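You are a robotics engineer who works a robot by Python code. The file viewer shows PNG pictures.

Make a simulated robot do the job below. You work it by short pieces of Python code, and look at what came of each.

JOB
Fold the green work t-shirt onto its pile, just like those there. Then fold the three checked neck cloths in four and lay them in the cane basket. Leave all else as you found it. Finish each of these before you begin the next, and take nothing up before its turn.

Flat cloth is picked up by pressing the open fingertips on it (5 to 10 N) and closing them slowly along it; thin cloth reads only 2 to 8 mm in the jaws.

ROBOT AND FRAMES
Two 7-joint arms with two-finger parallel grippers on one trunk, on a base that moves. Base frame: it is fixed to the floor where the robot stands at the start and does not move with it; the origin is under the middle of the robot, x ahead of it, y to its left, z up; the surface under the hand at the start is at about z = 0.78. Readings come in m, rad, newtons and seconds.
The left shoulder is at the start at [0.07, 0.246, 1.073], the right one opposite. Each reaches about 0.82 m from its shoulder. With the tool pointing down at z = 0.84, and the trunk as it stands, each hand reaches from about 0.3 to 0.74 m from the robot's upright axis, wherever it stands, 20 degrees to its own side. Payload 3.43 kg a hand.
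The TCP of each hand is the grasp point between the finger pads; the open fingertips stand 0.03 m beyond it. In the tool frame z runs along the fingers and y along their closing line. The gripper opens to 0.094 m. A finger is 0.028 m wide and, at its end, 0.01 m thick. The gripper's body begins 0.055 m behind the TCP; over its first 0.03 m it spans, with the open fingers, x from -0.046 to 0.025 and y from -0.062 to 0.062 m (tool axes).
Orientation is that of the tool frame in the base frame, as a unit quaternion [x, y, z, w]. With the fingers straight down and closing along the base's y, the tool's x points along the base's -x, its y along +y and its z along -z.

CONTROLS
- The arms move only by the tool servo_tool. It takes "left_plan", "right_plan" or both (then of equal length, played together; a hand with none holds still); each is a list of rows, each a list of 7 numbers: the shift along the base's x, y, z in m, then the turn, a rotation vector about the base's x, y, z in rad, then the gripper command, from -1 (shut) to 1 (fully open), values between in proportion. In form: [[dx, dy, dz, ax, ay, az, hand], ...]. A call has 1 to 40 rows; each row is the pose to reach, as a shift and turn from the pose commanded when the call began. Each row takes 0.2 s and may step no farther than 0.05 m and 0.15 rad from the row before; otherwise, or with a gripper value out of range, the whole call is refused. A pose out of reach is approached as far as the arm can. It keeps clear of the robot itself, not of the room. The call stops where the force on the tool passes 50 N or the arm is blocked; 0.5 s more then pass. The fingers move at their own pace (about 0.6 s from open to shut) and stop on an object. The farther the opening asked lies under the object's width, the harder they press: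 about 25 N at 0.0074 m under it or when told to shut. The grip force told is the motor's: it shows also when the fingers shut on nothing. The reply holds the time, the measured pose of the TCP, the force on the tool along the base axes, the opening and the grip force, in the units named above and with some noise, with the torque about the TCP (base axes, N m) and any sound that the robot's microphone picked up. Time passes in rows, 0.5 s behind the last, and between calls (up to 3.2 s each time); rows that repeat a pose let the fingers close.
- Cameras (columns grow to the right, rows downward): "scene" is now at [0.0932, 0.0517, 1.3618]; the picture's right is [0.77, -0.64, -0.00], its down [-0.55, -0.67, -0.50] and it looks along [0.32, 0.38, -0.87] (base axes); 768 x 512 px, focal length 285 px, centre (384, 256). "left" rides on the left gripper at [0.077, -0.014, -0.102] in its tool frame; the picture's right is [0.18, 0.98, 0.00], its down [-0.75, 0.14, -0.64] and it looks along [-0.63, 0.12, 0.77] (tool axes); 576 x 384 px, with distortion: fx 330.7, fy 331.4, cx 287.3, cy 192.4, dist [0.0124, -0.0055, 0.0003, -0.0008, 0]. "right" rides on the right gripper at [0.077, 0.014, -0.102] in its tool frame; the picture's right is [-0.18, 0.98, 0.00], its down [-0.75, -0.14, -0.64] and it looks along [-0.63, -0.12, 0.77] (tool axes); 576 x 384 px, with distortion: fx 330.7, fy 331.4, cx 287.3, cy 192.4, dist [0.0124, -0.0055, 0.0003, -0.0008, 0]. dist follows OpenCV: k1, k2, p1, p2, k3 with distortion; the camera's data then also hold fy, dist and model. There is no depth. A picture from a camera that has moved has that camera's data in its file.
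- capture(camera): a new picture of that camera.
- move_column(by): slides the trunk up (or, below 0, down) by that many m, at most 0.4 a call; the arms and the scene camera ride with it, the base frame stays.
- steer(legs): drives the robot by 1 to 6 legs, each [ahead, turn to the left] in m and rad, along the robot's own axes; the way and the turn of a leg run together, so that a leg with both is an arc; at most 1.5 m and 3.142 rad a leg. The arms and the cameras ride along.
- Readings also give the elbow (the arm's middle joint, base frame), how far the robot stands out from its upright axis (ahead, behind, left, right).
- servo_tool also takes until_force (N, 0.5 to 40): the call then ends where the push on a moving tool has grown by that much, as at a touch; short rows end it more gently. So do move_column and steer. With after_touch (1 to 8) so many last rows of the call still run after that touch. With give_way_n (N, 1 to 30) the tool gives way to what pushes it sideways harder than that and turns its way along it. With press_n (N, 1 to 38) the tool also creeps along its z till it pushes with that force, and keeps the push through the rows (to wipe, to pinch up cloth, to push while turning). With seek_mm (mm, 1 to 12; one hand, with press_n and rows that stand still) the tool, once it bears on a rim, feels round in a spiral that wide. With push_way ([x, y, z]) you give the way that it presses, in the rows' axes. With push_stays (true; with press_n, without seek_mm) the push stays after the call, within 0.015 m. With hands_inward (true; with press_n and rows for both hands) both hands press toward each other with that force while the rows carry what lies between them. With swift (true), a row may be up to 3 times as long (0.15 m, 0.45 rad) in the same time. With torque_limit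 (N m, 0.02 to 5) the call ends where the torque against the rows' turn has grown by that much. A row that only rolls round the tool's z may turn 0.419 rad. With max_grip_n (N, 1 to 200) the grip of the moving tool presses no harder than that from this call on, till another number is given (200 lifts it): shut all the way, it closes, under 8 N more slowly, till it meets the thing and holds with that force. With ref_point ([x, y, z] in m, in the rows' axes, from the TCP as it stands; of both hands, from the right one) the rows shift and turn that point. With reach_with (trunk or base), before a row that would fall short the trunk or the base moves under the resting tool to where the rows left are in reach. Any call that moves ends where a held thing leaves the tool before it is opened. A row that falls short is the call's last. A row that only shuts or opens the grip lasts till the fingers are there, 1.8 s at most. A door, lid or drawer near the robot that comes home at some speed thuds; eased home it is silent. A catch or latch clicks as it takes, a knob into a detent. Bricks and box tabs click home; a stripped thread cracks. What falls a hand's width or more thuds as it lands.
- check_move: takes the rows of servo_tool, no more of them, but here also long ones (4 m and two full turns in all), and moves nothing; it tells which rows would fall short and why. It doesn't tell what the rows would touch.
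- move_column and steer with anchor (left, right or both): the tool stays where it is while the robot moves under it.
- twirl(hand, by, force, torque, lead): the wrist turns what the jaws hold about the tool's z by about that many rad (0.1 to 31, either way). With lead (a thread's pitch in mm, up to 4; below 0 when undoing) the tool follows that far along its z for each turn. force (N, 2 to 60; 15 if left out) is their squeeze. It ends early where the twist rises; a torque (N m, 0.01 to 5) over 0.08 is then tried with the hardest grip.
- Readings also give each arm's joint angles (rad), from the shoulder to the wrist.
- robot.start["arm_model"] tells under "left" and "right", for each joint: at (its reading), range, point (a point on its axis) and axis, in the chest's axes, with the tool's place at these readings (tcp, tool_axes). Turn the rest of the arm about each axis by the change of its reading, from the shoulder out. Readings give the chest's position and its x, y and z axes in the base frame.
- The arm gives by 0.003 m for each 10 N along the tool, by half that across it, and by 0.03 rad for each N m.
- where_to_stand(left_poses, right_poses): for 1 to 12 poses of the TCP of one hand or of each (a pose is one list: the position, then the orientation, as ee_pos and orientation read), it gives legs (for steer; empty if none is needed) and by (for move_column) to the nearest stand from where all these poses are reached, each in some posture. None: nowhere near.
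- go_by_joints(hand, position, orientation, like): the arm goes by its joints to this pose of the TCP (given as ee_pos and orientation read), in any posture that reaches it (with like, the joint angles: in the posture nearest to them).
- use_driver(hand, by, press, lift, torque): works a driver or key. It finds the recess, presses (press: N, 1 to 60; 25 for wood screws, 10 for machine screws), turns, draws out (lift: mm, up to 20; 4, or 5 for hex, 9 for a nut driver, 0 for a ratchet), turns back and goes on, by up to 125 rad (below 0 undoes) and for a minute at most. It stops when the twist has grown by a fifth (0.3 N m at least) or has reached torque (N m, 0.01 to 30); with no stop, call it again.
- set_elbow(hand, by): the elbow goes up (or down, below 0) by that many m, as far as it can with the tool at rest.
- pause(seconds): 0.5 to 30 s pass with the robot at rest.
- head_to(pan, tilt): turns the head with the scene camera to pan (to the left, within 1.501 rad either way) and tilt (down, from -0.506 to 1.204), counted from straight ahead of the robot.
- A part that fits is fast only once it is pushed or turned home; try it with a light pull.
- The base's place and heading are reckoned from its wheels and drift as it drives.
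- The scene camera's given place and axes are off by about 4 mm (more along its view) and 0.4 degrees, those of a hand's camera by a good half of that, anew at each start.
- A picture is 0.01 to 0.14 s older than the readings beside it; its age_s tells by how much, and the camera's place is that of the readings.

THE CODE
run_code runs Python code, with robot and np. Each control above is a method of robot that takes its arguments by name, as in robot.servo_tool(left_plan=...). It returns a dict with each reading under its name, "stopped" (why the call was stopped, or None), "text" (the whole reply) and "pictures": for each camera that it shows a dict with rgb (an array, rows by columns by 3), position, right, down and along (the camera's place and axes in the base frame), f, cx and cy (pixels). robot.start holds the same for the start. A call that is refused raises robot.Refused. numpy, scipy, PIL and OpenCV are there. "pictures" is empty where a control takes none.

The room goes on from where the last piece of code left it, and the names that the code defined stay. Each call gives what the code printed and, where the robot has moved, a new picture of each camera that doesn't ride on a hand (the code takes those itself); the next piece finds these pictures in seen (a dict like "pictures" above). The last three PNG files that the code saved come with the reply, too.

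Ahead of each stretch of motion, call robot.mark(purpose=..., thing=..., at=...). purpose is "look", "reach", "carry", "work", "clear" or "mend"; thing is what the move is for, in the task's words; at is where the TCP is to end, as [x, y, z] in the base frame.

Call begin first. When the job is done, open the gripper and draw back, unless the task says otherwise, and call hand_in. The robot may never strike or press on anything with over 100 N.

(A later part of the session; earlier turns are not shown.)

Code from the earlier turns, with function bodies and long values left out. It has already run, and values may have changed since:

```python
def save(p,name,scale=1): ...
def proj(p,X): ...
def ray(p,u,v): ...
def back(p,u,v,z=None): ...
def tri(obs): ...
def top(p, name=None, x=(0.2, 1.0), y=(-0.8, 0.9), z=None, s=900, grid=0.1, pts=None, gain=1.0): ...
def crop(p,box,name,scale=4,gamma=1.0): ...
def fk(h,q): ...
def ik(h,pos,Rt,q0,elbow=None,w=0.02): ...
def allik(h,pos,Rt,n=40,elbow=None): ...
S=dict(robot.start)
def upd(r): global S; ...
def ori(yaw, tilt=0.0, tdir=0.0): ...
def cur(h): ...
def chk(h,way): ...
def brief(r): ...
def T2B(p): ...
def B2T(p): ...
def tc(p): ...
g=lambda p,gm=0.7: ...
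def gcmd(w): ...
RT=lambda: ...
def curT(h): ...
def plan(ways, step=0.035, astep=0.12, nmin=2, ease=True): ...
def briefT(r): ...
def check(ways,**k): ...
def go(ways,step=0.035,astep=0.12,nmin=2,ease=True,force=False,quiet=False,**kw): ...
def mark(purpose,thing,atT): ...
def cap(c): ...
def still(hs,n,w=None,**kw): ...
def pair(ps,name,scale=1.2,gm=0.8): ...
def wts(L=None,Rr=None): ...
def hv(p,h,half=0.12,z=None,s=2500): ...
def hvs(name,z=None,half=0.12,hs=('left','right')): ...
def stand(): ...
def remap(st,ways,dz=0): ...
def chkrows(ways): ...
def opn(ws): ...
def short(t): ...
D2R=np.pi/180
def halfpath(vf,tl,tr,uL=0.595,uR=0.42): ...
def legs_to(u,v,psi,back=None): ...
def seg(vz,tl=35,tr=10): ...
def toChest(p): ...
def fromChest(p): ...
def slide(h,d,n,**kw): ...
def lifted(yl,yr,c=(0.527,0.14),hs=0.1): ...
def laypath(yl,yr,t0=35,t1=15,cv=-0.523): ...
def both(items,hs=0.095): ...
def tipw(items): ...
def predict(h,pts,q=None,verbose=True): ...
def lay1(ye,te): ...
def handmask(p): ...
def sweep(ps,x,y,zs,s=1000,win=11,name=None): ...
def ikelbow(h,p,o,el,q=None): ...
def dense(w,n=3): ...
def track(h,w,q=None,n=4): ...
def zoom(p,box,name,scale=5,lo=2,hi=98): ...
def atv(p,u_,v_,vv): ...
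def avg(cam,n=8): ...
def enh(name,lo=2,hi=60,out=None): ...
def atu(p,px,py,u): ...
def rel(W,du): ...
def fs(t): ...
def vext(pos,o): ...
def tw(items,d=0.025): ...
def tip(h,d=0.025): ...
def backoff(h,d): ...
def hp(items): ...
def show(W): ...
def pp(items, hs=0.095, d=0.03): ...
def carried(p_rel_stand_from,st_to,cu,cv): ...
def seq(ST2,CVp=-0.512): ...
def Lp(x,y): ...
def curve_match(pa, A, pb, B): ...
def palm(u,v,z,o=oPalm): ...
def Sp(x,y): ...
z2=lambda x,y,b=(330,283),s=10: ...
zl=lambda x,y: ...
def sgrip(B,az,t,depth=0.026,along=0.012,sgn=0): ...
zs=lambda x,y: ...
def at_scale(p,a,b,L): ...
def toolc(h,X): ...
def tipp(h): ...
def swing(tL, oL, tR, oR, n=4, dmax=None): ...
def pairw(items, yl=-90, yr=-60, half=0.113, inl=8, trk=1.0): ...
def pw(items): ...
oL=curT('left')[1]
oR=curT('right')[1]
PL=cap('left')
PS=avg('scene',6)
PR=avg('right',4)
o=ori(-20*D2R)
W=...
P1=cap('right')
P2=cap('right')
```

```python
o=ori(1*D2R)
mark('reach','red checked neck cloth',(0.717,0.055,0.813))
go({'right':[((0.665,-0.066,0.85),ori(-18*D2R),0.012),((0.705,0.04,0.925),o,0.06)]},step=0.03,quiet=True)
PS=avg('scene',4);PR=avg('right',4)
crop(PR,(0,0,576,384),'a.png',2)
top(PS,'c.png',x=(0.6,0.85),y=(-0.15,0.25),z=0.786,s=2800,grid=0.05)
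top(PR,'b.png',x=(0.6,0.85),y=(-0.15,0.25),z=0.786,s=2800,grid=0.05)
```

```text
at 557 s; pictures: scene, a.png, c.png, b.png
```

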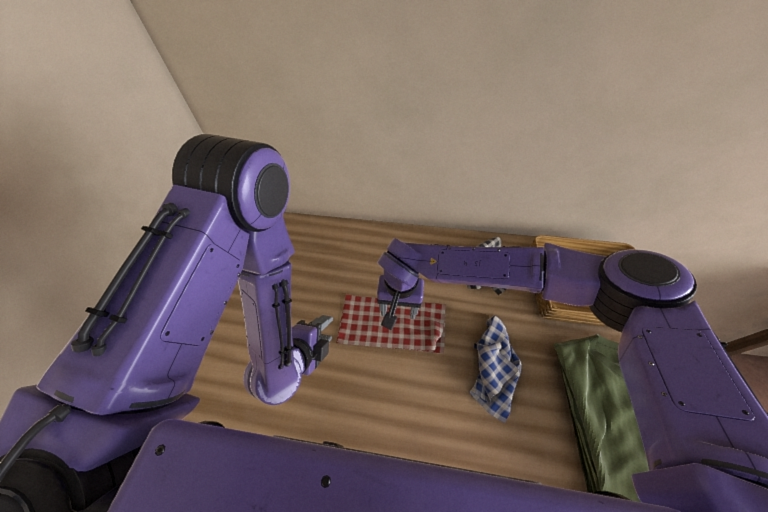

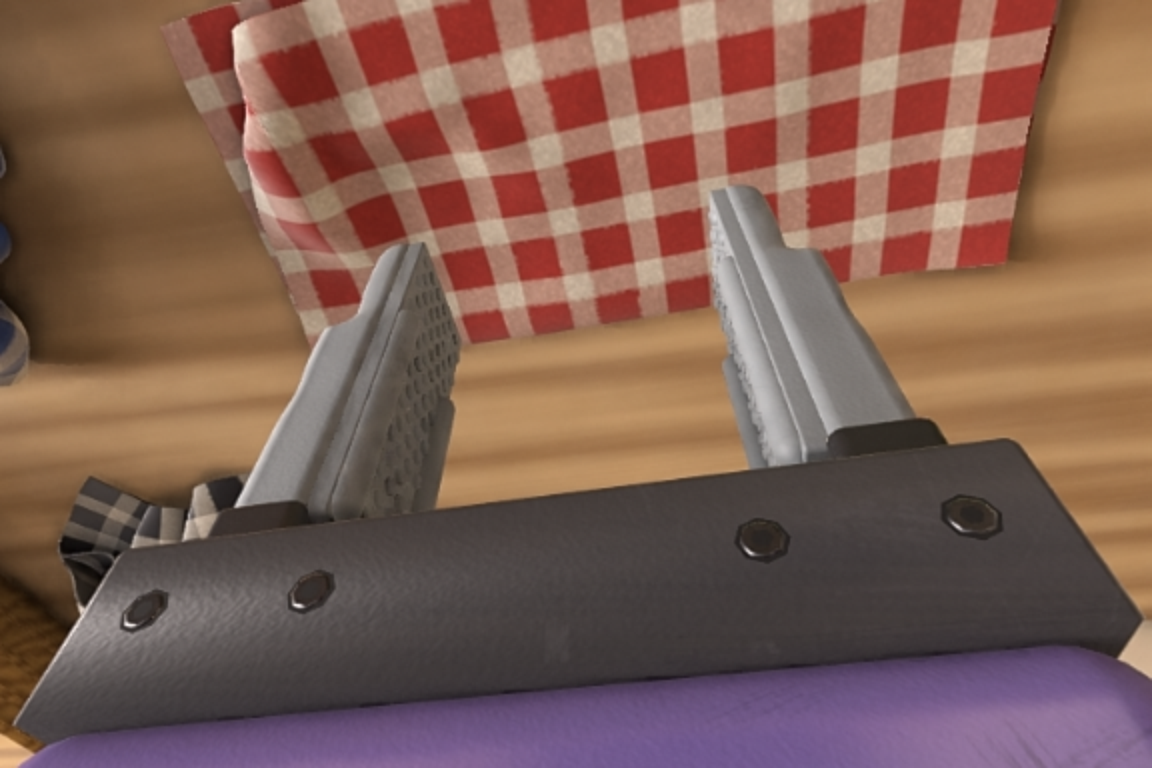

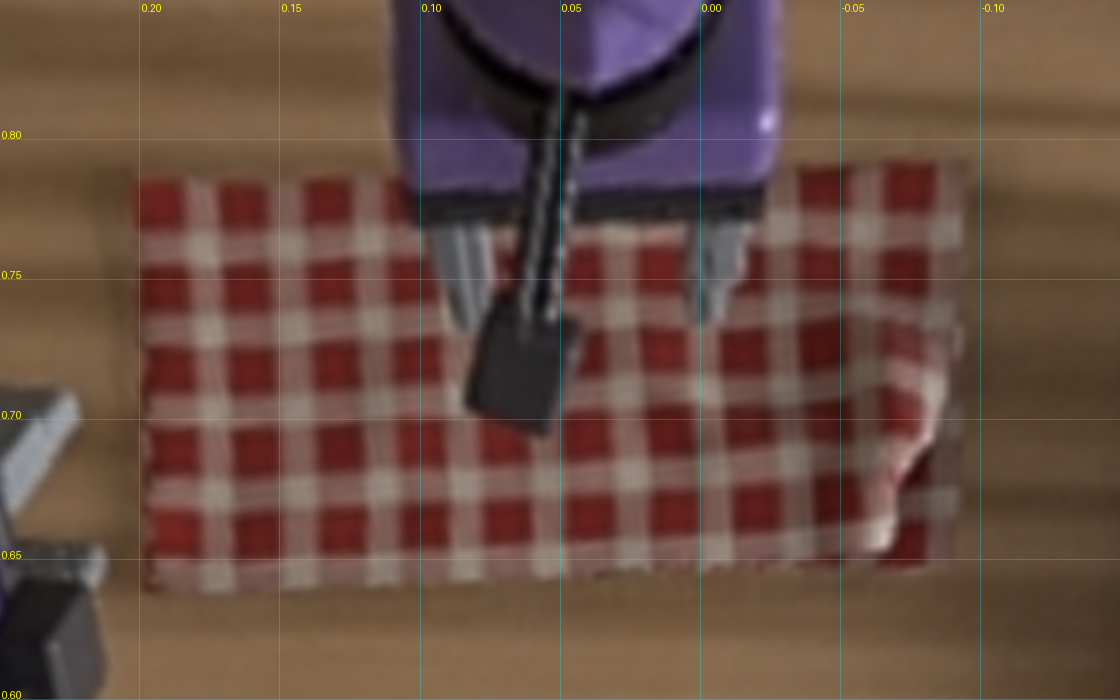

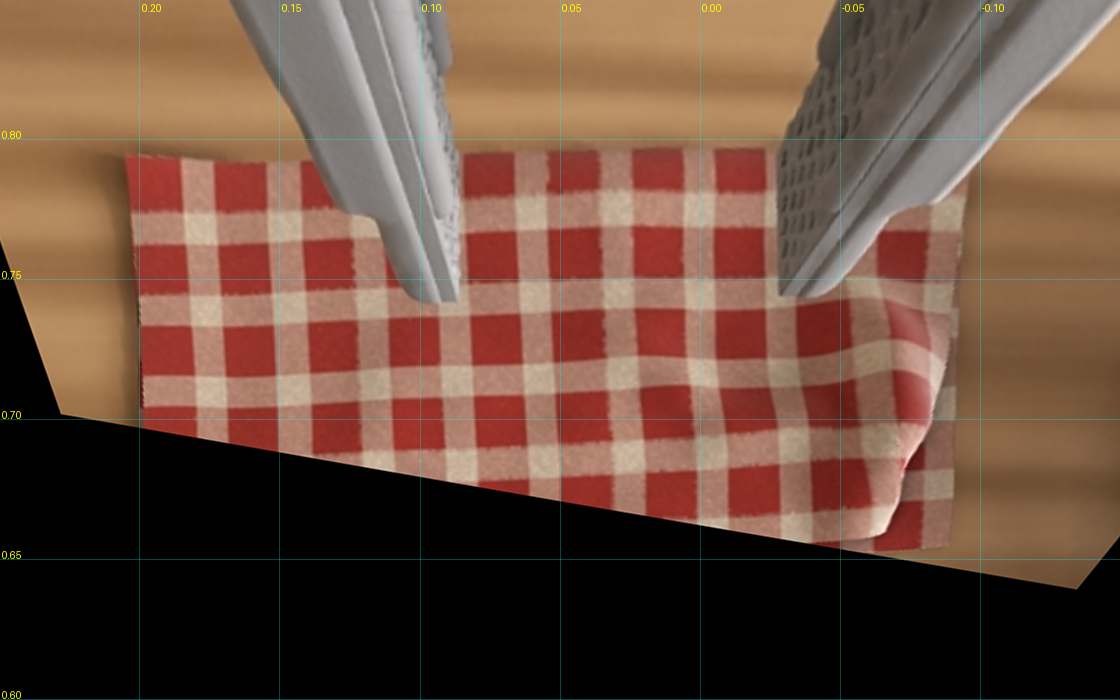

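```python
def scoop(u,v,zlow,t=50,w=0.035,yaw=-90):
    # TCP pose with the lower finger's front corner at (u,v) and its low corner at zlow
    o=ori(yaw*D2R,t*D2R,(yaw+90)*D2R);M=o.as_matrix();y=M[:,1];z=M[:,2]
    fc=np.array([u,v,zlow+0.01*y[2]]);tc_=fc+y*w/2
    return (tuple(tc_-0.03*z),o,w)
w1=scoop(0.632,-0.03,0.795)
print(check({'right':[w1,scoop(0.68,-0.03,0.785),scoop(0.68,-0.115,0.787)]}))
mark('mend','red checked neck cloth',w1[0])
go({'right':[w1]})
PR=avg('right',4);PS=avg('scene',3)
crop(PR,(0,0,576,384),'a.png',2);zoom(PR,(170,40,430,260),'b.png',4.4,0.5,99.5)
```

```text
21 rows: every row is in reach
t 561.0 stopped None
  left [0.6298, 0.2149, 0.9002] yaw -96 z [0.7, -0.14, -0.7] F [0.9, -3.9, -0.7] w 0.0385 gf 0.1 q [1.97, -0.13, 0.08, 2.46, -0.44, 1.52, -1.91] el [0.63, 0.23, 1.34]
  right [0.6197, -0.0296, 0.8349] yaw -90 z [0.77, 0.0, -0.64] F [1.1, 1.2, -1.5] w 0.034 gf 0.1 q [0.86, 0.5, 1.14, 2.04, -0.84, 1.91, -0.24] el [0.53, -0.34, 1.07]
  base [0.277, 0.027] -0.021 chestz 1.2581 out [0.42, 0.27, 0.31, 0.43]
  > right joints allow a turn about the tool's z of: [4.014, -3.84]
at 561 s; pictures: scene, a.png, b.png
```

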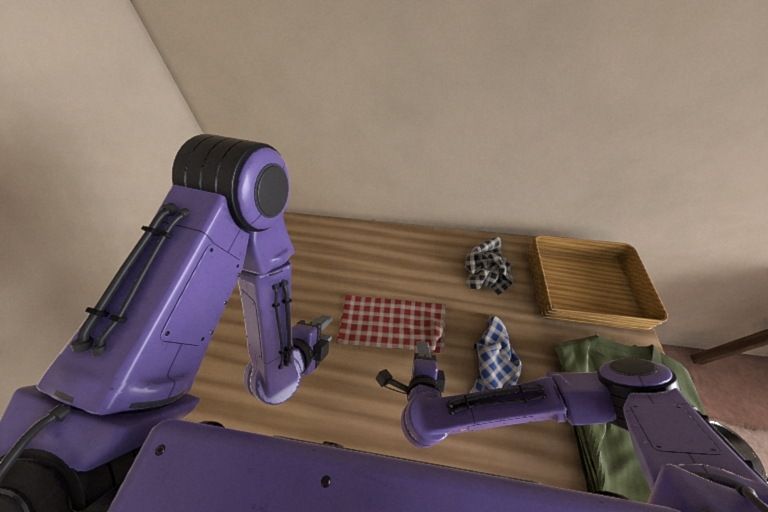

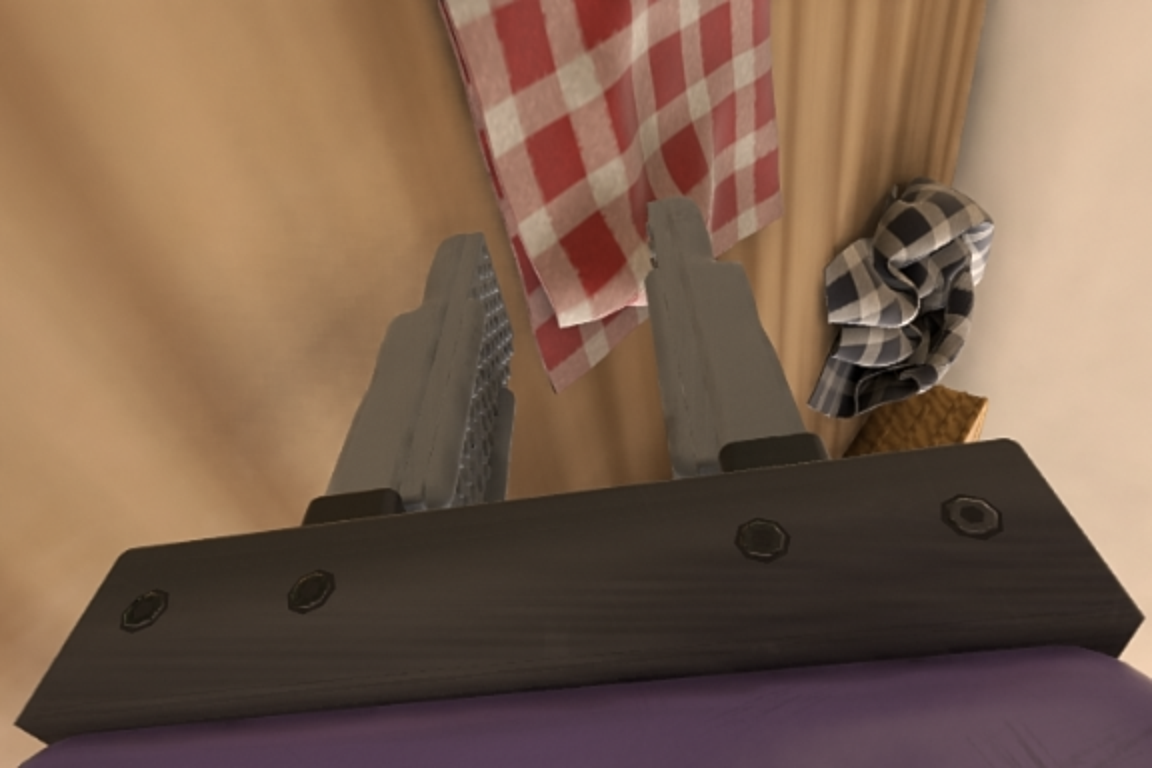

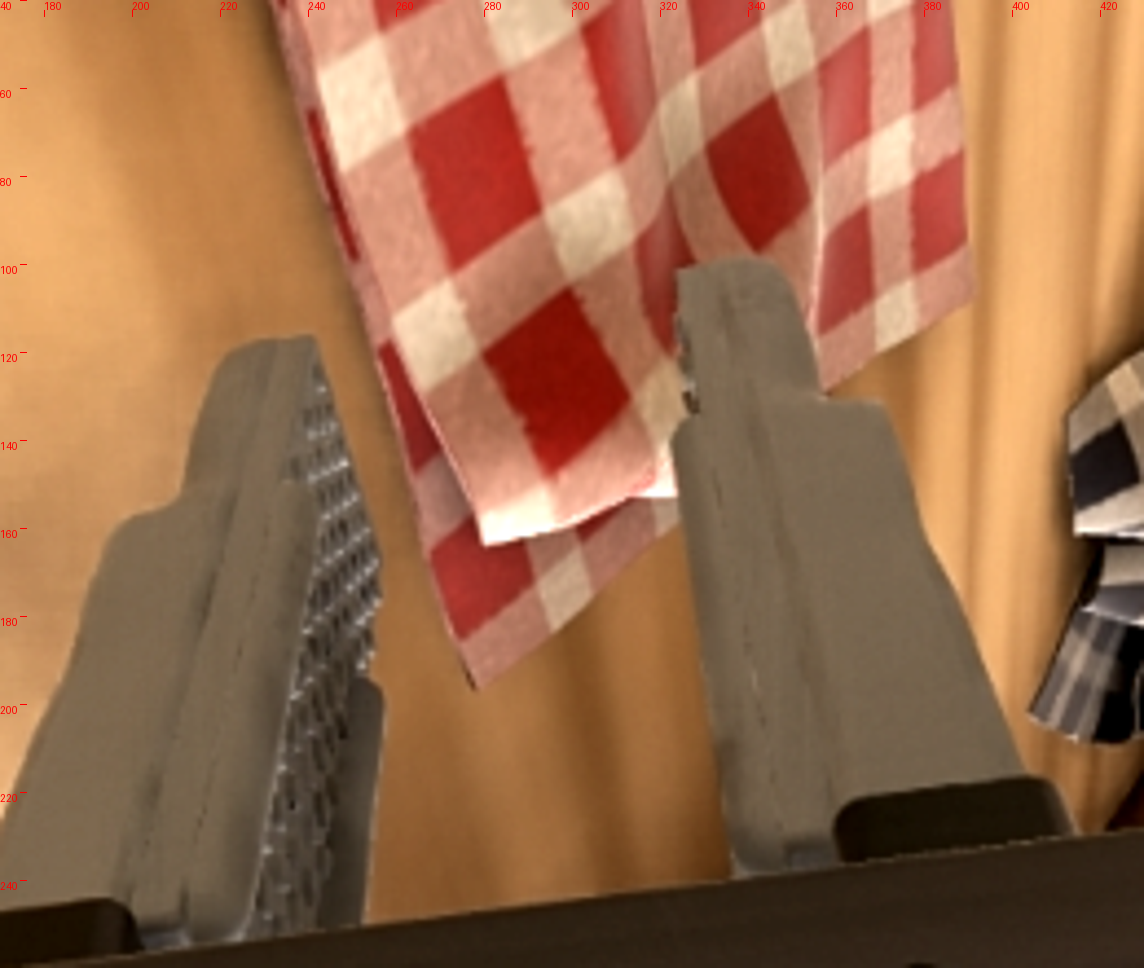

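```python
def tri2(o1,X1,p,px,py):
    d1=np.array(X1)-o1;d1/=np.linalg.norm(d1);d2=ray(p,px,py);o2=np.asarray(p['position'])
    A=np.zeros((3,3));b=np.zeros(3)
    for o,d in((o1,d1),(o2,d2)):
        M=np.eye(3)-np.outer(d,d);A+=M;b+=M@o
    X=np.linalg.solve(A,b);return X.round(4),round(float(np.linalg.norm(np.cross(X-o2,d2))),4)
o1=np.array([0.628,0.0527,1.027]);zr=lambda x,y:(170+x/4.4,40+y/4.4)
print('apex',tri2(o1,(0.659,-0.066,0.786),PR,*zr(485,545)))
print('8th',tri2(o1,(0.661,-0.034,0.786),PR,*zr(432,335)))
print('8th row2',tri2(o1,(0.690,-0.032,0.786),PR,*zr(588,220)))
print('8th row3',tri2(o1,(0.719,-0.030,0.786),PR,*zr(682,125)))
print('D',tri2(o1,(0.655,-0.089,0.786),PR,*zr(477,690)))
print(PR['position'])
```

```text
apex (array([ 0.659, -0.063,  0.79 ]), 0.0008)
8th (array([ 0.661, -0.033,  0.787]), 0.0004)
8th row2 (array([ 0.689, -0.03 ,  0.791]), 0.0003)
8th row3 (array([ 0.72 , -0.03 ,  0.784]), 0.0003)
D (array([ 0.656, -0.089,  0.784]), 0.0007)
[0.551 0.048 0.912]
at 561 s; pictures: none, as the robot has not moved
```

```python
o=ori(-26*D2R);dc=np.array([np.cos(64*D2R),np.sin(64*D2R),0])
c0=np.array([0.673,-0.056,0.816])
mark('mend','red checked neck cloth',c0)
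go({'right':[((0.645,-0.045,0.86),ori(-58*D2R,22*D2R,0),0.04),(c0+[0,0,0.025],o,0.04),(c0,o,0.04)]},step=0.02,quiet=True)
P1=cap('right')
c1=c0+0.016*dc
go({'right':[(c1,o,0.012)]},nmin=6,ease=False)
P2=cap('right');pair([P1,P2],'a.png',1.5,1.0)
```

```text
t 566.7 stopped None
  left [0.6299, 0.2148, 0.9002] yaw -96 z [0.7, -0.14, -0.7] F [0.9, -3.7, -0.9] w 0.0385 gf 0.0 q [1.98, -0.13, 0.08, 2.46, -0.44, 1.52, -1.91] el [0.63, 0.23, 1.34]
  right [0.6804, -0.0412, 0.8159] yaw -26 z [-0.0, -0.0, -1.0] F [0.2, 0.1, -0.2] w 0.0129 gf 2.4 q [1.15, 0.48, 1.31, 1.7, 0.71, 1.42, -1.76] el [0.58, -0.33, 1.14]
  base [0.277, 0.027] -0.021 chestz 1.2574 out [0.46, 0.27, 0.31, 0.42]
  > right joints allow a turn about the tool's z of: [5.76, -1.571]
at 567 s; pictures: scene, a.png
```

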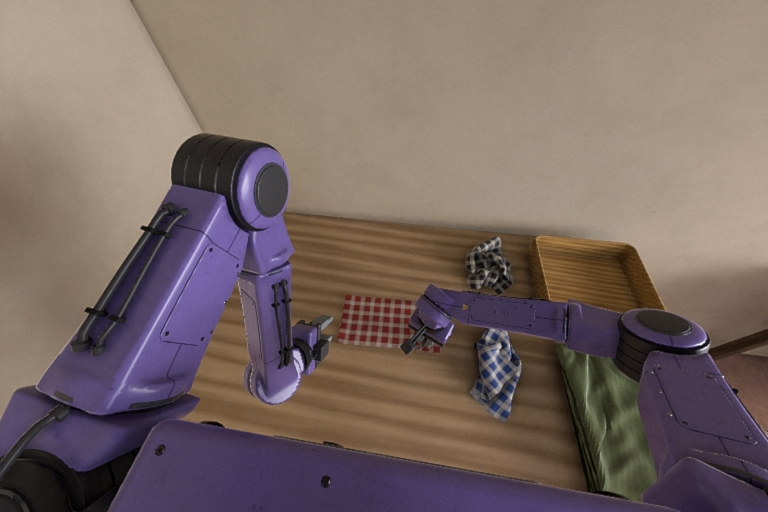

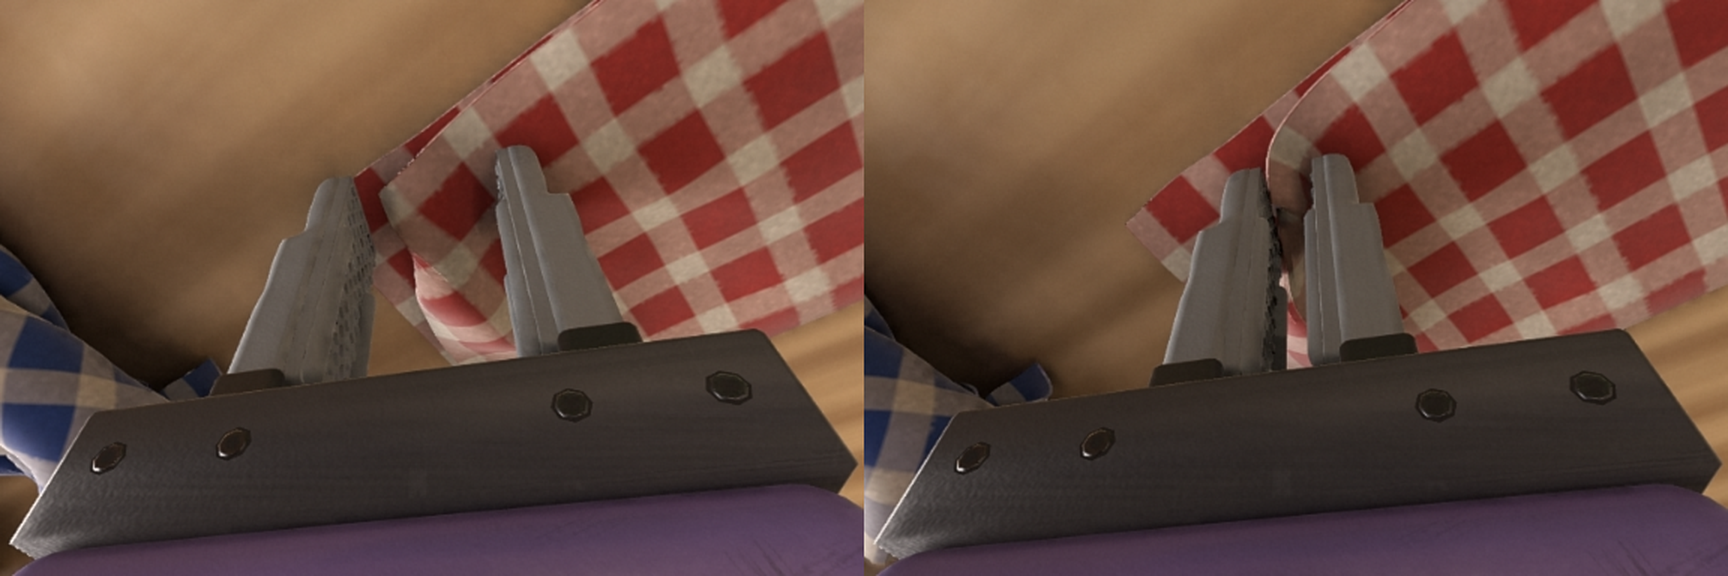

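```python
c2=c1+0.010*dc+[0,0,0.002]
w1=scoop(0.636,-0.012,0.793)
go({'right':[(c2,o,0.012),(c2+[0,0,0.001],o,0.022),(c2+[-0.005,0,0.04],o,0.024),((0.63,-0.02,0.865),ori(-60*D2R,25*D2R,0),0.035),w1]},step=0.02,quiet=True)
PR=avg('right',4);PS=avg('scene',3)
zoom(PS,(395,300,460,365),'a.png',14,0.5,99.9);zoom(PR,(170,0,430,220),'b.png',4.4,0.5,99.5)
```

```text
at 571 s; pictures: scene, a.png, b.png
```

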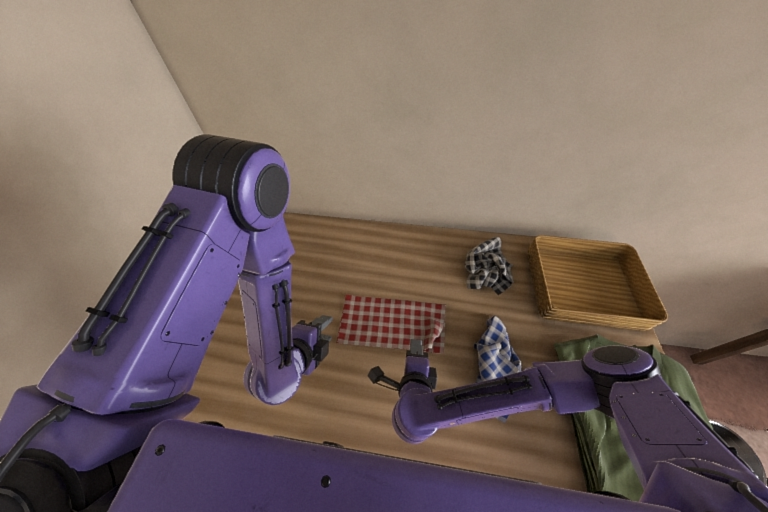

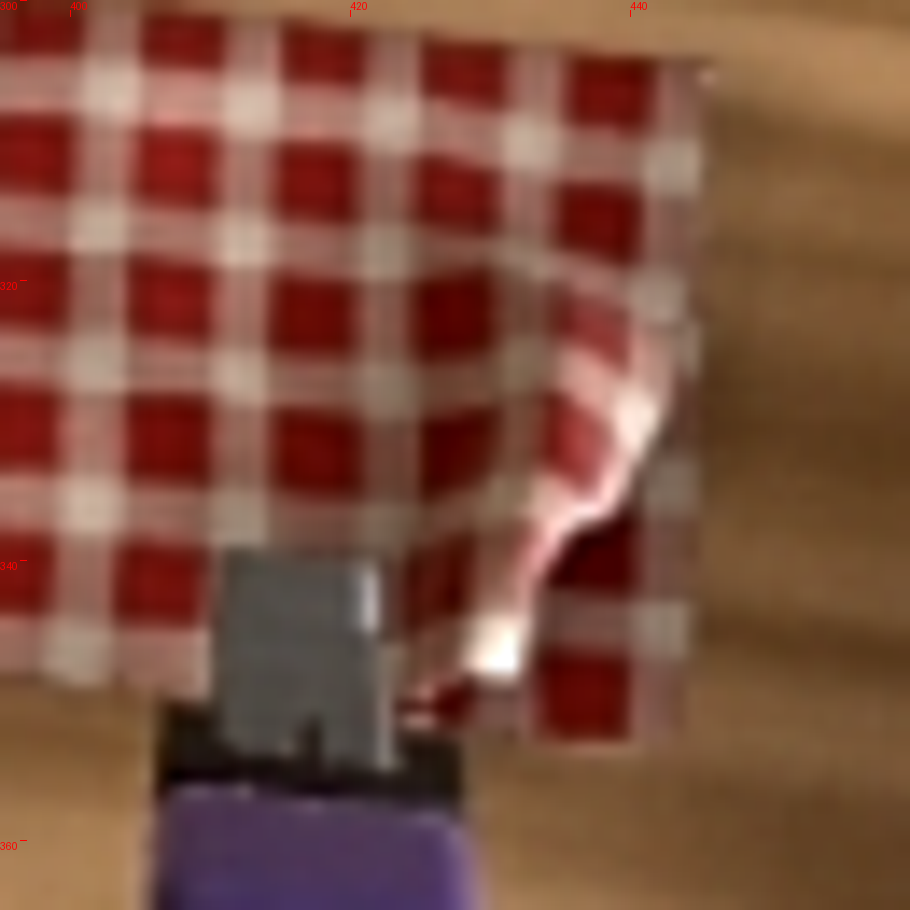

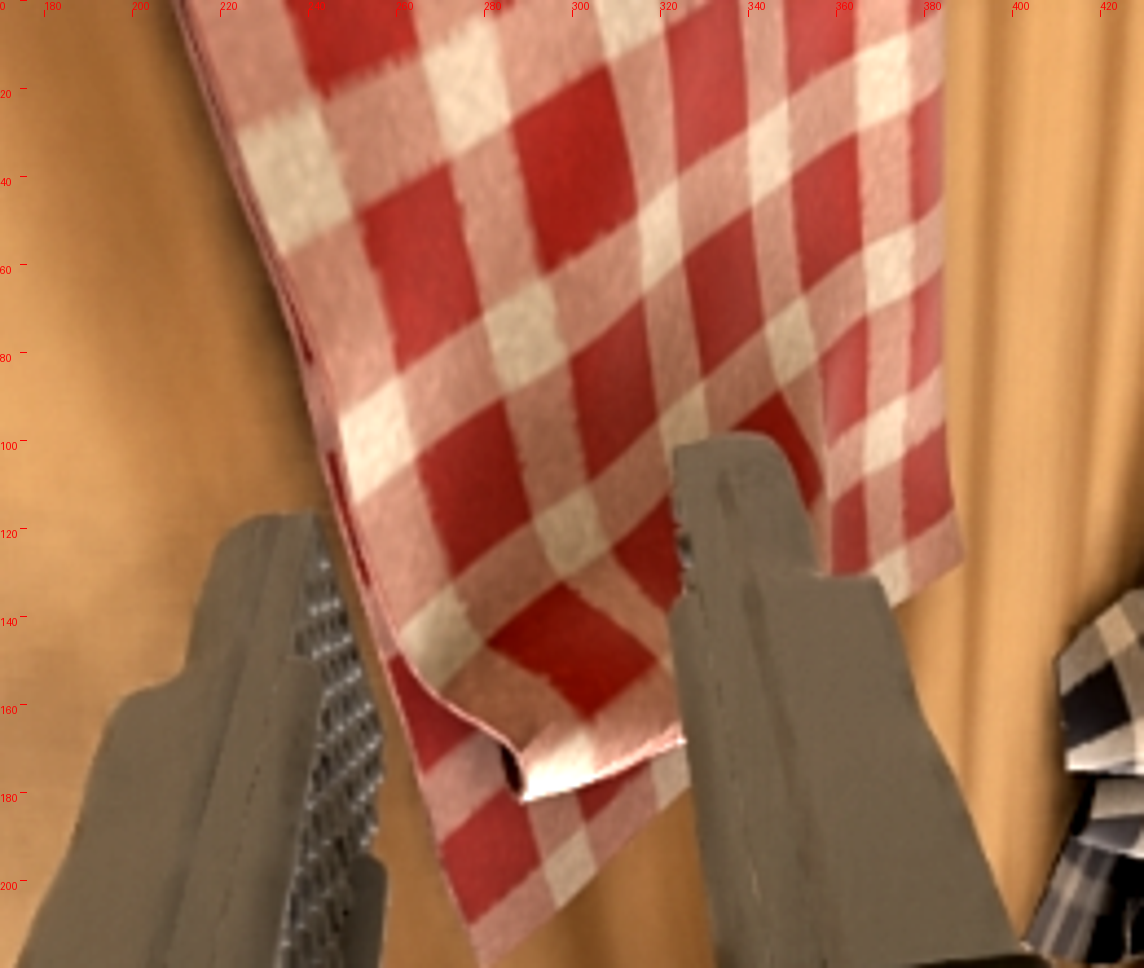

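```python
zs=lambda x,y:(395+x/14,300+y/14);zr=lambda x,y:(170+x/4.4,y/4.4)
print('D',tri([(PS,*zs(685,748)),(PR,*zr(483,965))]), back(PR,*zr(483,965),0.784))
print('9th',tri([(PS,*zs(497,648)),(PR,*zr(558,765))]))
print('apex',tri([(PS,*zs(515,680)),(PR,*zr(525,800))]))
print('6th',tri([(PS,*zs(78,655)),(PR,*zr(297,175))]))
print('8th r2',tri([(PS,*zs(380,530)),(PR,*zr(567,530))]))
for n,(x,y) in dict(e7=(350,470),e8a=(398,637),e8b=(440,697),e9=(505,742),ap=(525,800)).items():
    print(n,[atu(PR,*zr(x,y),u).round(3).tolist() for u in (0.657,0.662)])
```

```text
D (array([ 0.653, -0.091,  0.781]), [0.0037409037517815665, 0.0037409037517817704]) [ 0.655 -0.087  0.784]
9th (array([ 0.662, -0.052,  0.798]), [0.003731954913315374, 0.0037319549133154406])
apex (array([ 0.657, -0.056,  0.795]), [0.003810792853453067, 0.003810792853452972])
6th (array([0.65 , 0.027, 0.794]), [0.0029672616765157853, 0.002967261676515876])
8th r2 (array([ 0.684, -0.03 ,  0.788]), [0.0025673499398404247, 0.002567349939840312])
e7 [[0.657, -0.006, 0.783], [0.662, -0.01, 0.777]]
e8a [[0.657, -0.029, 0.783], [0.662, -0.034, 0.777]]
e8b [[0.657, -0.037, 0.788], [0.662, -0.042, 0.782]]
e9 [[0.657, -0.041, 0.799], [0.662, -0.046, 0.793]]
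ap [[0.657, -0.05, 0.8], [0.662, -0.056, 0.794]]
at 571 s; pictures: none, as the robot has not moved
```

```python
o=ori(-26*D2R)
cg=np.array([0.672,-0.054,0.8175])
oLean=ori(-26*D2R,40*D2R,75*D2R)
WR=[((0.64,-0.03,0.865),ori(-58*D2R,22*D2R,0),0.036),(cg+[0,0,0.03],o,0.036),(cg,o,0.036)]
lift=tw([((0.676,-0.04,0.825),oLean,None)],0.03)
print(fs(check({'right':WR+lift})))
for az in(-20,-30,-40):
    WL=[scoop(0.635,0.05,0.79,50,0.025,az-90),scoop(0.695,0.03,0.786,50,0.025,az-90),scoop(0.69,-0.11,0.786,50,0.025,az-90)]
    W={'left':WL,'right':[((0.66,-0.33,1.0),None,None)]*3}
    print(az,fs(check({'left':WL})))
    track('left',[curT('left')]+[(w[0],w[1]) for w in WL])
```

```text
OK
-20 left from 6/13: the arm would meet the other arm
[0.62 0.06 0.83] [ 1.66 -0.38  0.34  2.06 -0.2   1.56 -2.29] 0.0 el [0.62 0.15 1.25]
[0.68 0.04 0.82] [ 1.68 -0.3   0.36  1.9  -0.14  1.34 -2.3 ] 0.0 el [0.62 0.17 1.26]
[ 0.68 -0.1   0.82] [ 1.47 -0.38  0.64  1.54  0.08  1.31 -2.7 ] 0.0 el [0.61 0.14 1.21]
-30 left from 7/13: the arm would meet the other arm
[0.62 0.06 0.83] [ 1.69 -0.38  0.27  2.08 -0.36  1.5  -2.26] 0.0 el [0.62 0.15 1.26]
[0.68 0.04 0.82] [ 1.72 -0.31  0.29  1.93 -0.31  1.26 -2.22] 0.0 el [0.62 0.17 1.27]
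[ 0.68 -0.1   0.82] [ 1.55 -0.38  0.57  1.6   0.01  1.16 -2.6 ] 0.0 el [0.61 0.14 1.23]
-40 left from 9/13: the arm would meet the other arm
[0.62 0.06 0.83] [ 1.72 -0.38  0.19  2.09 -0.54  1.44 -2.22] 0.0 el [0.62 0.15 1.27]
[0.68 0.04 0.82] [ 1.74 -0.33  0.21  1.93 -0.5   1.2  -2.14] 0.0 el [0.62 0.17 1.27]
[ 0.68 -0.1   0.82] [ 1.61 -0.38  0.5   1.64 -0.12  1.02 -2.49] 0.0 el [0.61 0.15 1.24]
at 571 s; pictures: scene
```

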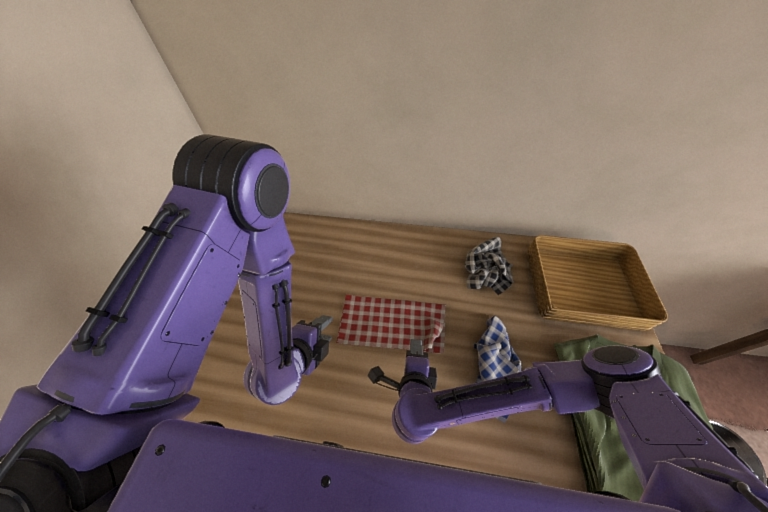

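```python
cg=np.array([0.674,-0.050,0.8165])
mark('mend','red checked neck cloth',cg)
WR=[((0.64,-0.03,0.865),ori(-58*D2R,22*D2R,0),0.038),(cg+[0,0,0.03],o,0.038),(cg,o,0.038)]
go({'right':WR},step=0.022,quiet=True)
c1=cg+0.012*dc
go({'right':[(c1,o,0.008),(c1,o,0.008)]},nmin=6,ease=False,quiet=True);print(S['right_grip_width'],S['right_grasp_force'])
WR=tw([((0.68,-0.036,0.803),ori(-26*D2R,15*D2R,75*D2R),None),((0.682,-0.026,0.825),oLean,None)],0.03)
WL=[((0.61,0.15,0.87),None,0.03),scoop(0.628,0.075,0.795,50,0.025,-130)]
go({'right':WR,'left':WL},step=0.025,astep=0.08)
PL=avg('left',3);PR=cap('right');PS=avg('scene',3)
pair([PL,PR],'a.png',1.6,1.0);zoom(PS,(350,285,470,375),'b.png',9,0.5,99.9)
```

```text
t 576.4 stopped stopped in row 4 (right hand): the held thing left the tool; the commanded pose is now the measured one
  left [0.6298, 0.2149, 0.9002] yaw -96 z [0.7, -0.14, -0.7] F [0.8, -3.5, -0.6] w 0.0385 gf 0.2 q [1.98, -0.13, 0.08, 2.46, -0.44, 1.52, -1.91] el [0.63, 0.23, 1.34]
  right [0.6796, -0.0394, 0.8172] yaw -26 z [-0.0, 0.0, -1.0] F [-0.1, 0.9, 0.3] w 0.007 gf 1.6 q [1.18, 0.47, 1.28, 1.7, 0.74, 1.39, -1.73] el [0.59, -0.33, 1.14]
  base [0.277, 0.027] -0.021 chestz 1.2574 out [0.46, 0.27, 0.31, 0.42]
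  > right joints allow a turn about the tool's z of: [5.76, -1.571]
  > stopped in row 4 (right hand): the held thing left the tool; the commanded pose is now the measured one
0.007 1.6
t 579.6 stopped None
  left [0.6165, 0.0844, 0.8316] yaw -130 z [0.59, -0.49, -0.64] F [-0.2, -3.9, 0.6] w 0.0263 gf 0.1 q [1.67, -0.14, 0.22, 2.14, -0.67, 1.46, -2.41] el [0.64, 0.22, 1.25]
  right [0.6775, -0.0446, 0.8486] yaw -23 z [0.17, 0.62, -0.77] F [-0.6, 1.3, -0.5] w 0.0067 gf 0.2 q [0.92, 0.89, 1.5, 1.92, 1.0, 0.6, -1.84] el [0.5, -0.43, 1.13]
  base [0.277, 0.027] -0.021 chestz 1.2587 out [0.44, 0.27, 0.31, 0.52]
  > left joints allow a turn about the tool's z of: [0.698, -6.283]
  > right joints allow a turn about the tool's z of: [5.411, -4.538]
at 580 s; pictures: scene, a.png, b.png
```

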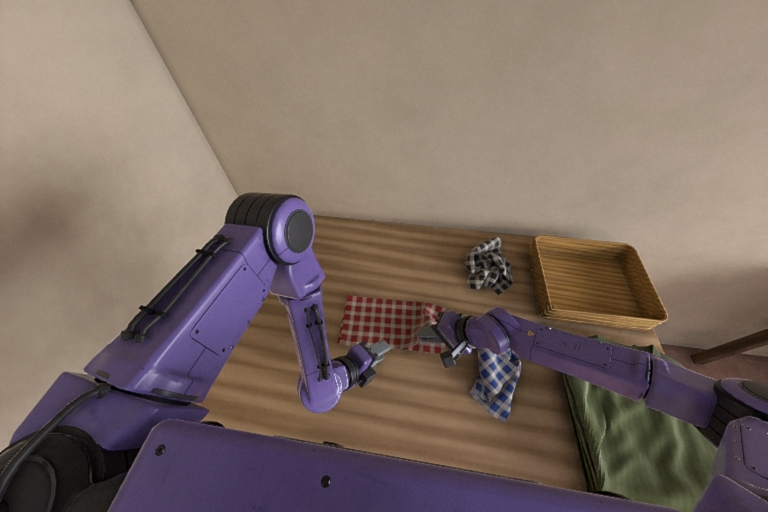

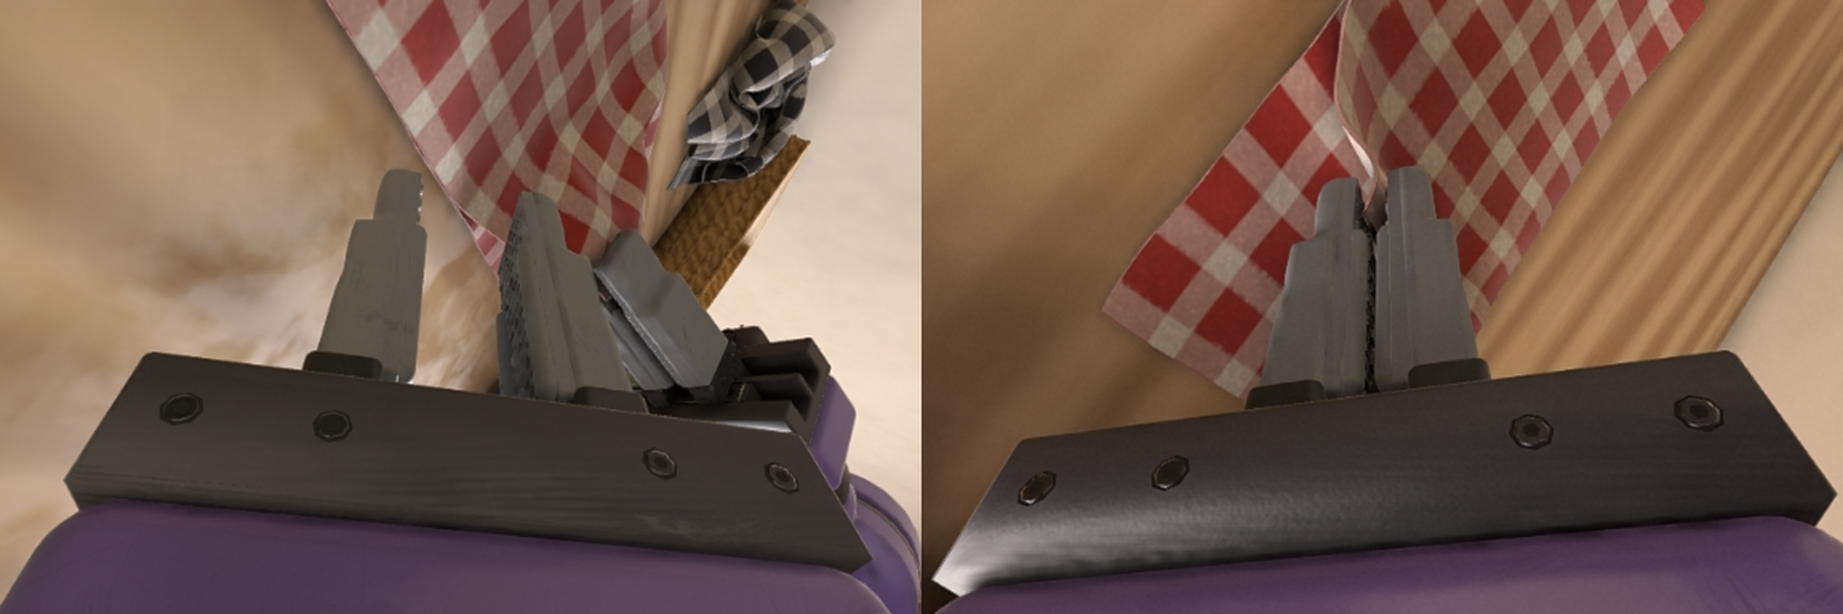

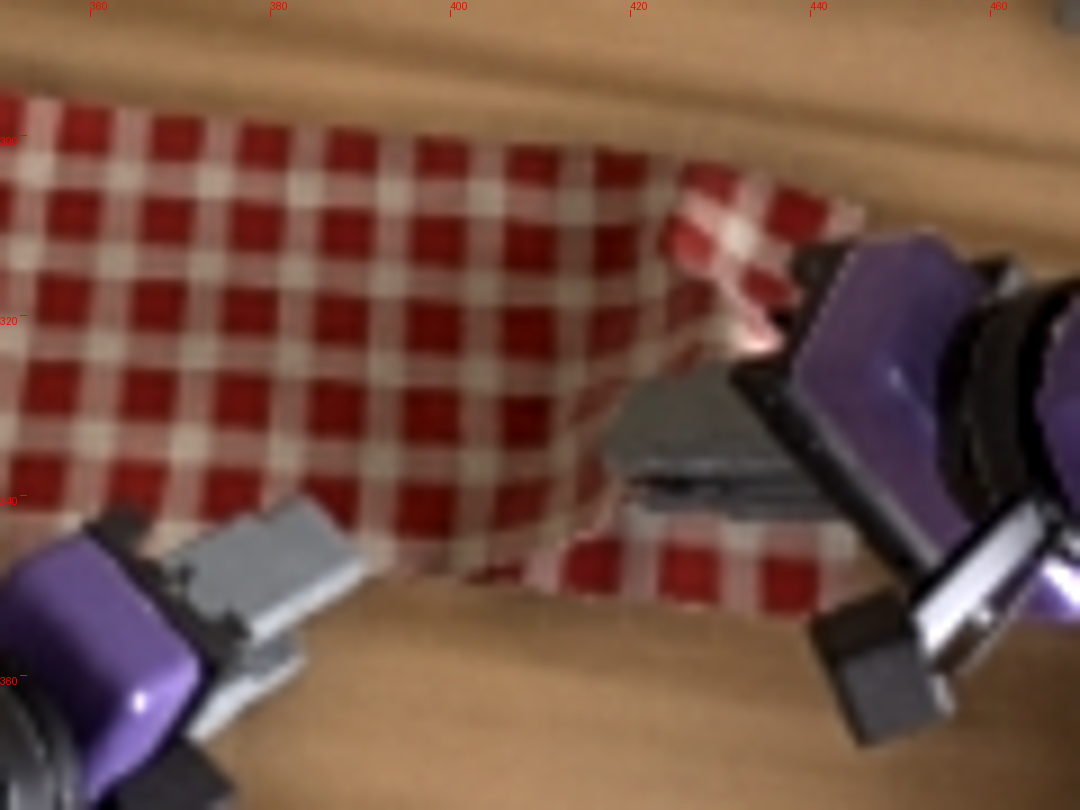

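```python
PR=avg('right',6);PL=avg('left',6)
zoom(PR,(220,30,350,170),'a.png',8,0.5,99.8);zoom(PL,(250,70,450,260),'b.png',5.5,0.5,99.5)
```

```text
at 580 s; pictures: a.png, b.png
```

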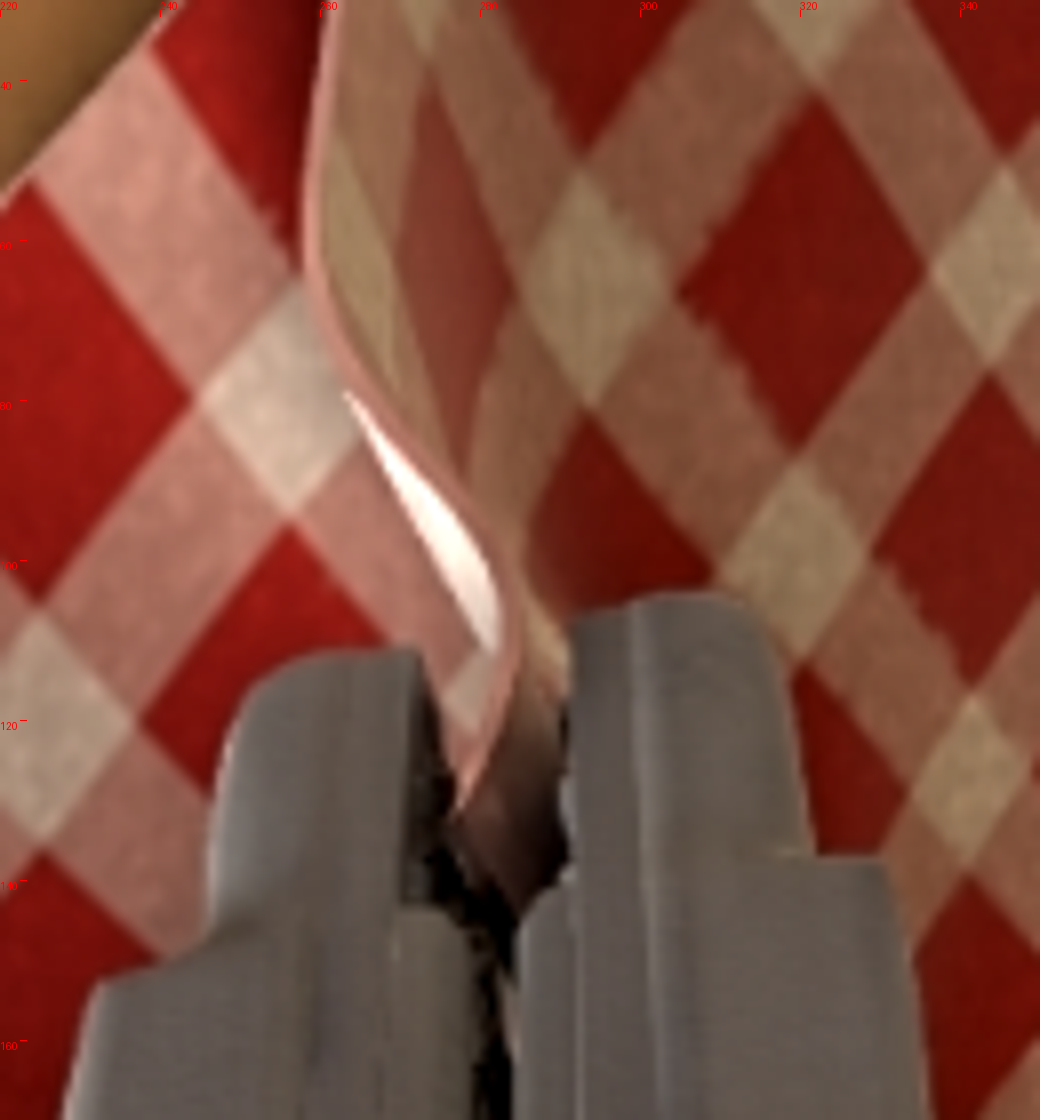

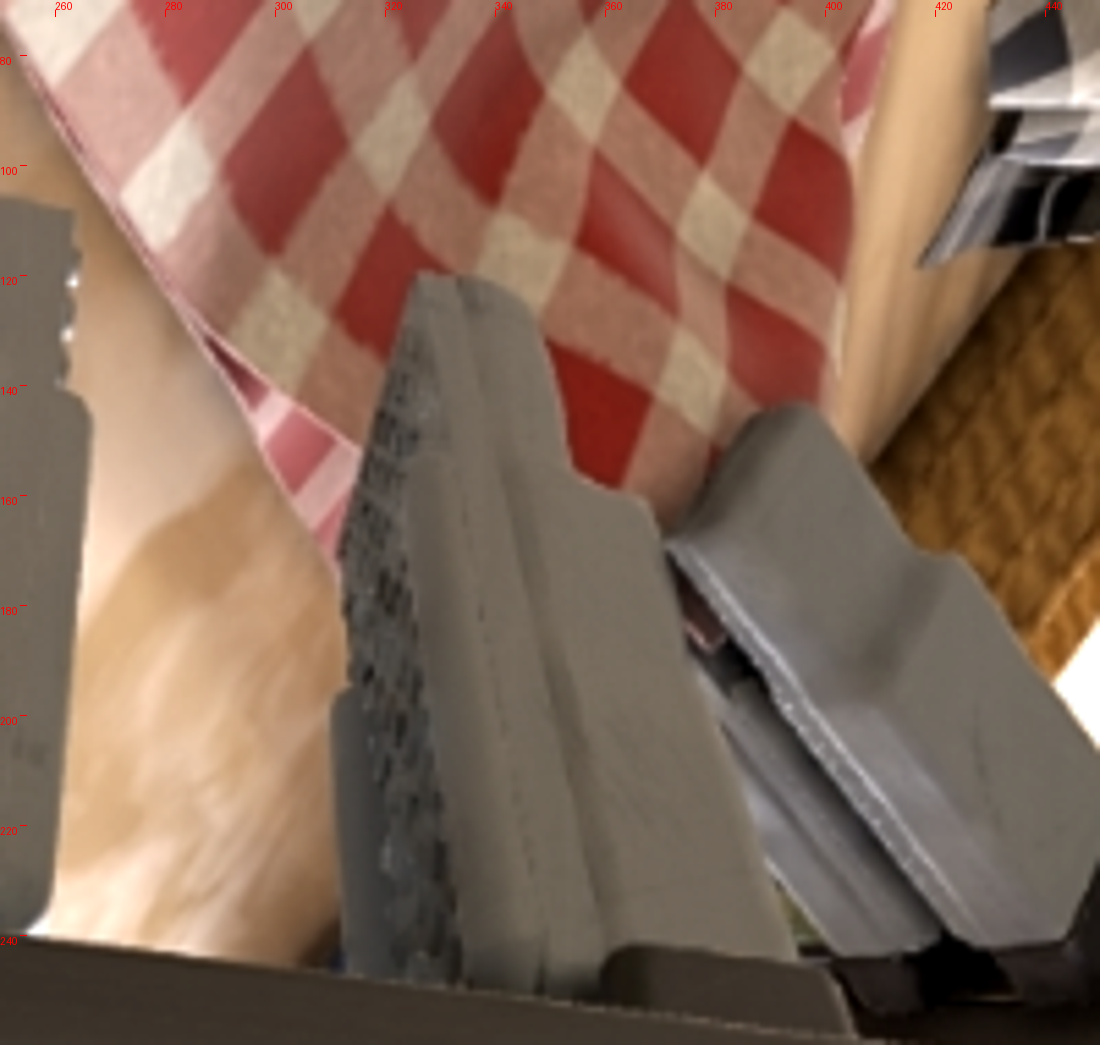

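```python
zl=lambda x,y:(250+x/5.5,70+y/5.5);zs=lambda x,y:(350+x/9,285+y/9);zr=lambda x,y:(220+x/8,30+y/8)
print('6th',tri([(PL,*zl(165,185)),(PS,*zs(370,555))]),tri([(PL,*zl(165,185)),(PS,*zs(465,555))]))
for n,q in dict(a=(360,260),b=(590,290),c=(790,570)).items():
    print(n,[(m,tri([(PR,*zr(*q)),(PL,*zl(*w))])) for m,w in dict(p7=(275,325),r7=(510,270),r8=(685,385),r83=(710,225)).items()])
crop(PR,(0,0,576,384),'a.png',2)
```

```text
6th (array([0.652, 0.05 , 0.783]), [0.002557598010227761, 0.0025575980102277027]) (array([0.662, 0.021, 0.763]), [0.002763398202933561, 0.002763398202933755])
a [('p7', (array([0.666, 0.007, 0.782]), [0.005550386913738101, 0.005550386913738127])), ('r7', (array([0.675, 0.005, 0.796]), [0.008307733757765903, 0.008307733757765784])), ('r8', (array([ 0.67 , -0.002,  0.818]), [0.013636545066773791, 0.013636545066774027])), ('r83', (array([0.68 , 0.005, 0.809]), [0.019307673856848562, 0.019307673856848423]))]
b [('p7', (array([0.669, 0.014, 0.79 ]), [0.012141389556280887, 0.012141389556280656])), ('r7', (array([0.678, 0.012, 0.802]), [0.001551987549483443, 0.0015519875494832056])), ('r8', (array([0.674, 0.004, 0.822]), [0.0075513403511173905, 0.007551340351117553])), ('r83', (array([0.684, 0.011, 0.813]), [0.012547525547755834, 0.012547525547755872]))]
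c [('p7', (array([0.679, 0.009, 0.795]), [0.023205176824814315, 0.023205176824814176])), ('r7', (array([0.689, 0.006, 0.805]), [0.008827808453890378, 0.008827808453890284])), ('r8', (array([ 0.684, -0.002,  0.825]), [0.00144359560740535, 0.0014435956074053033])), ('r83', (array([0.696, 0.006, 0.815]), [0.0028660838689915135, 0.002866083868991534]))]
at 580 s; pictures: a.png
```

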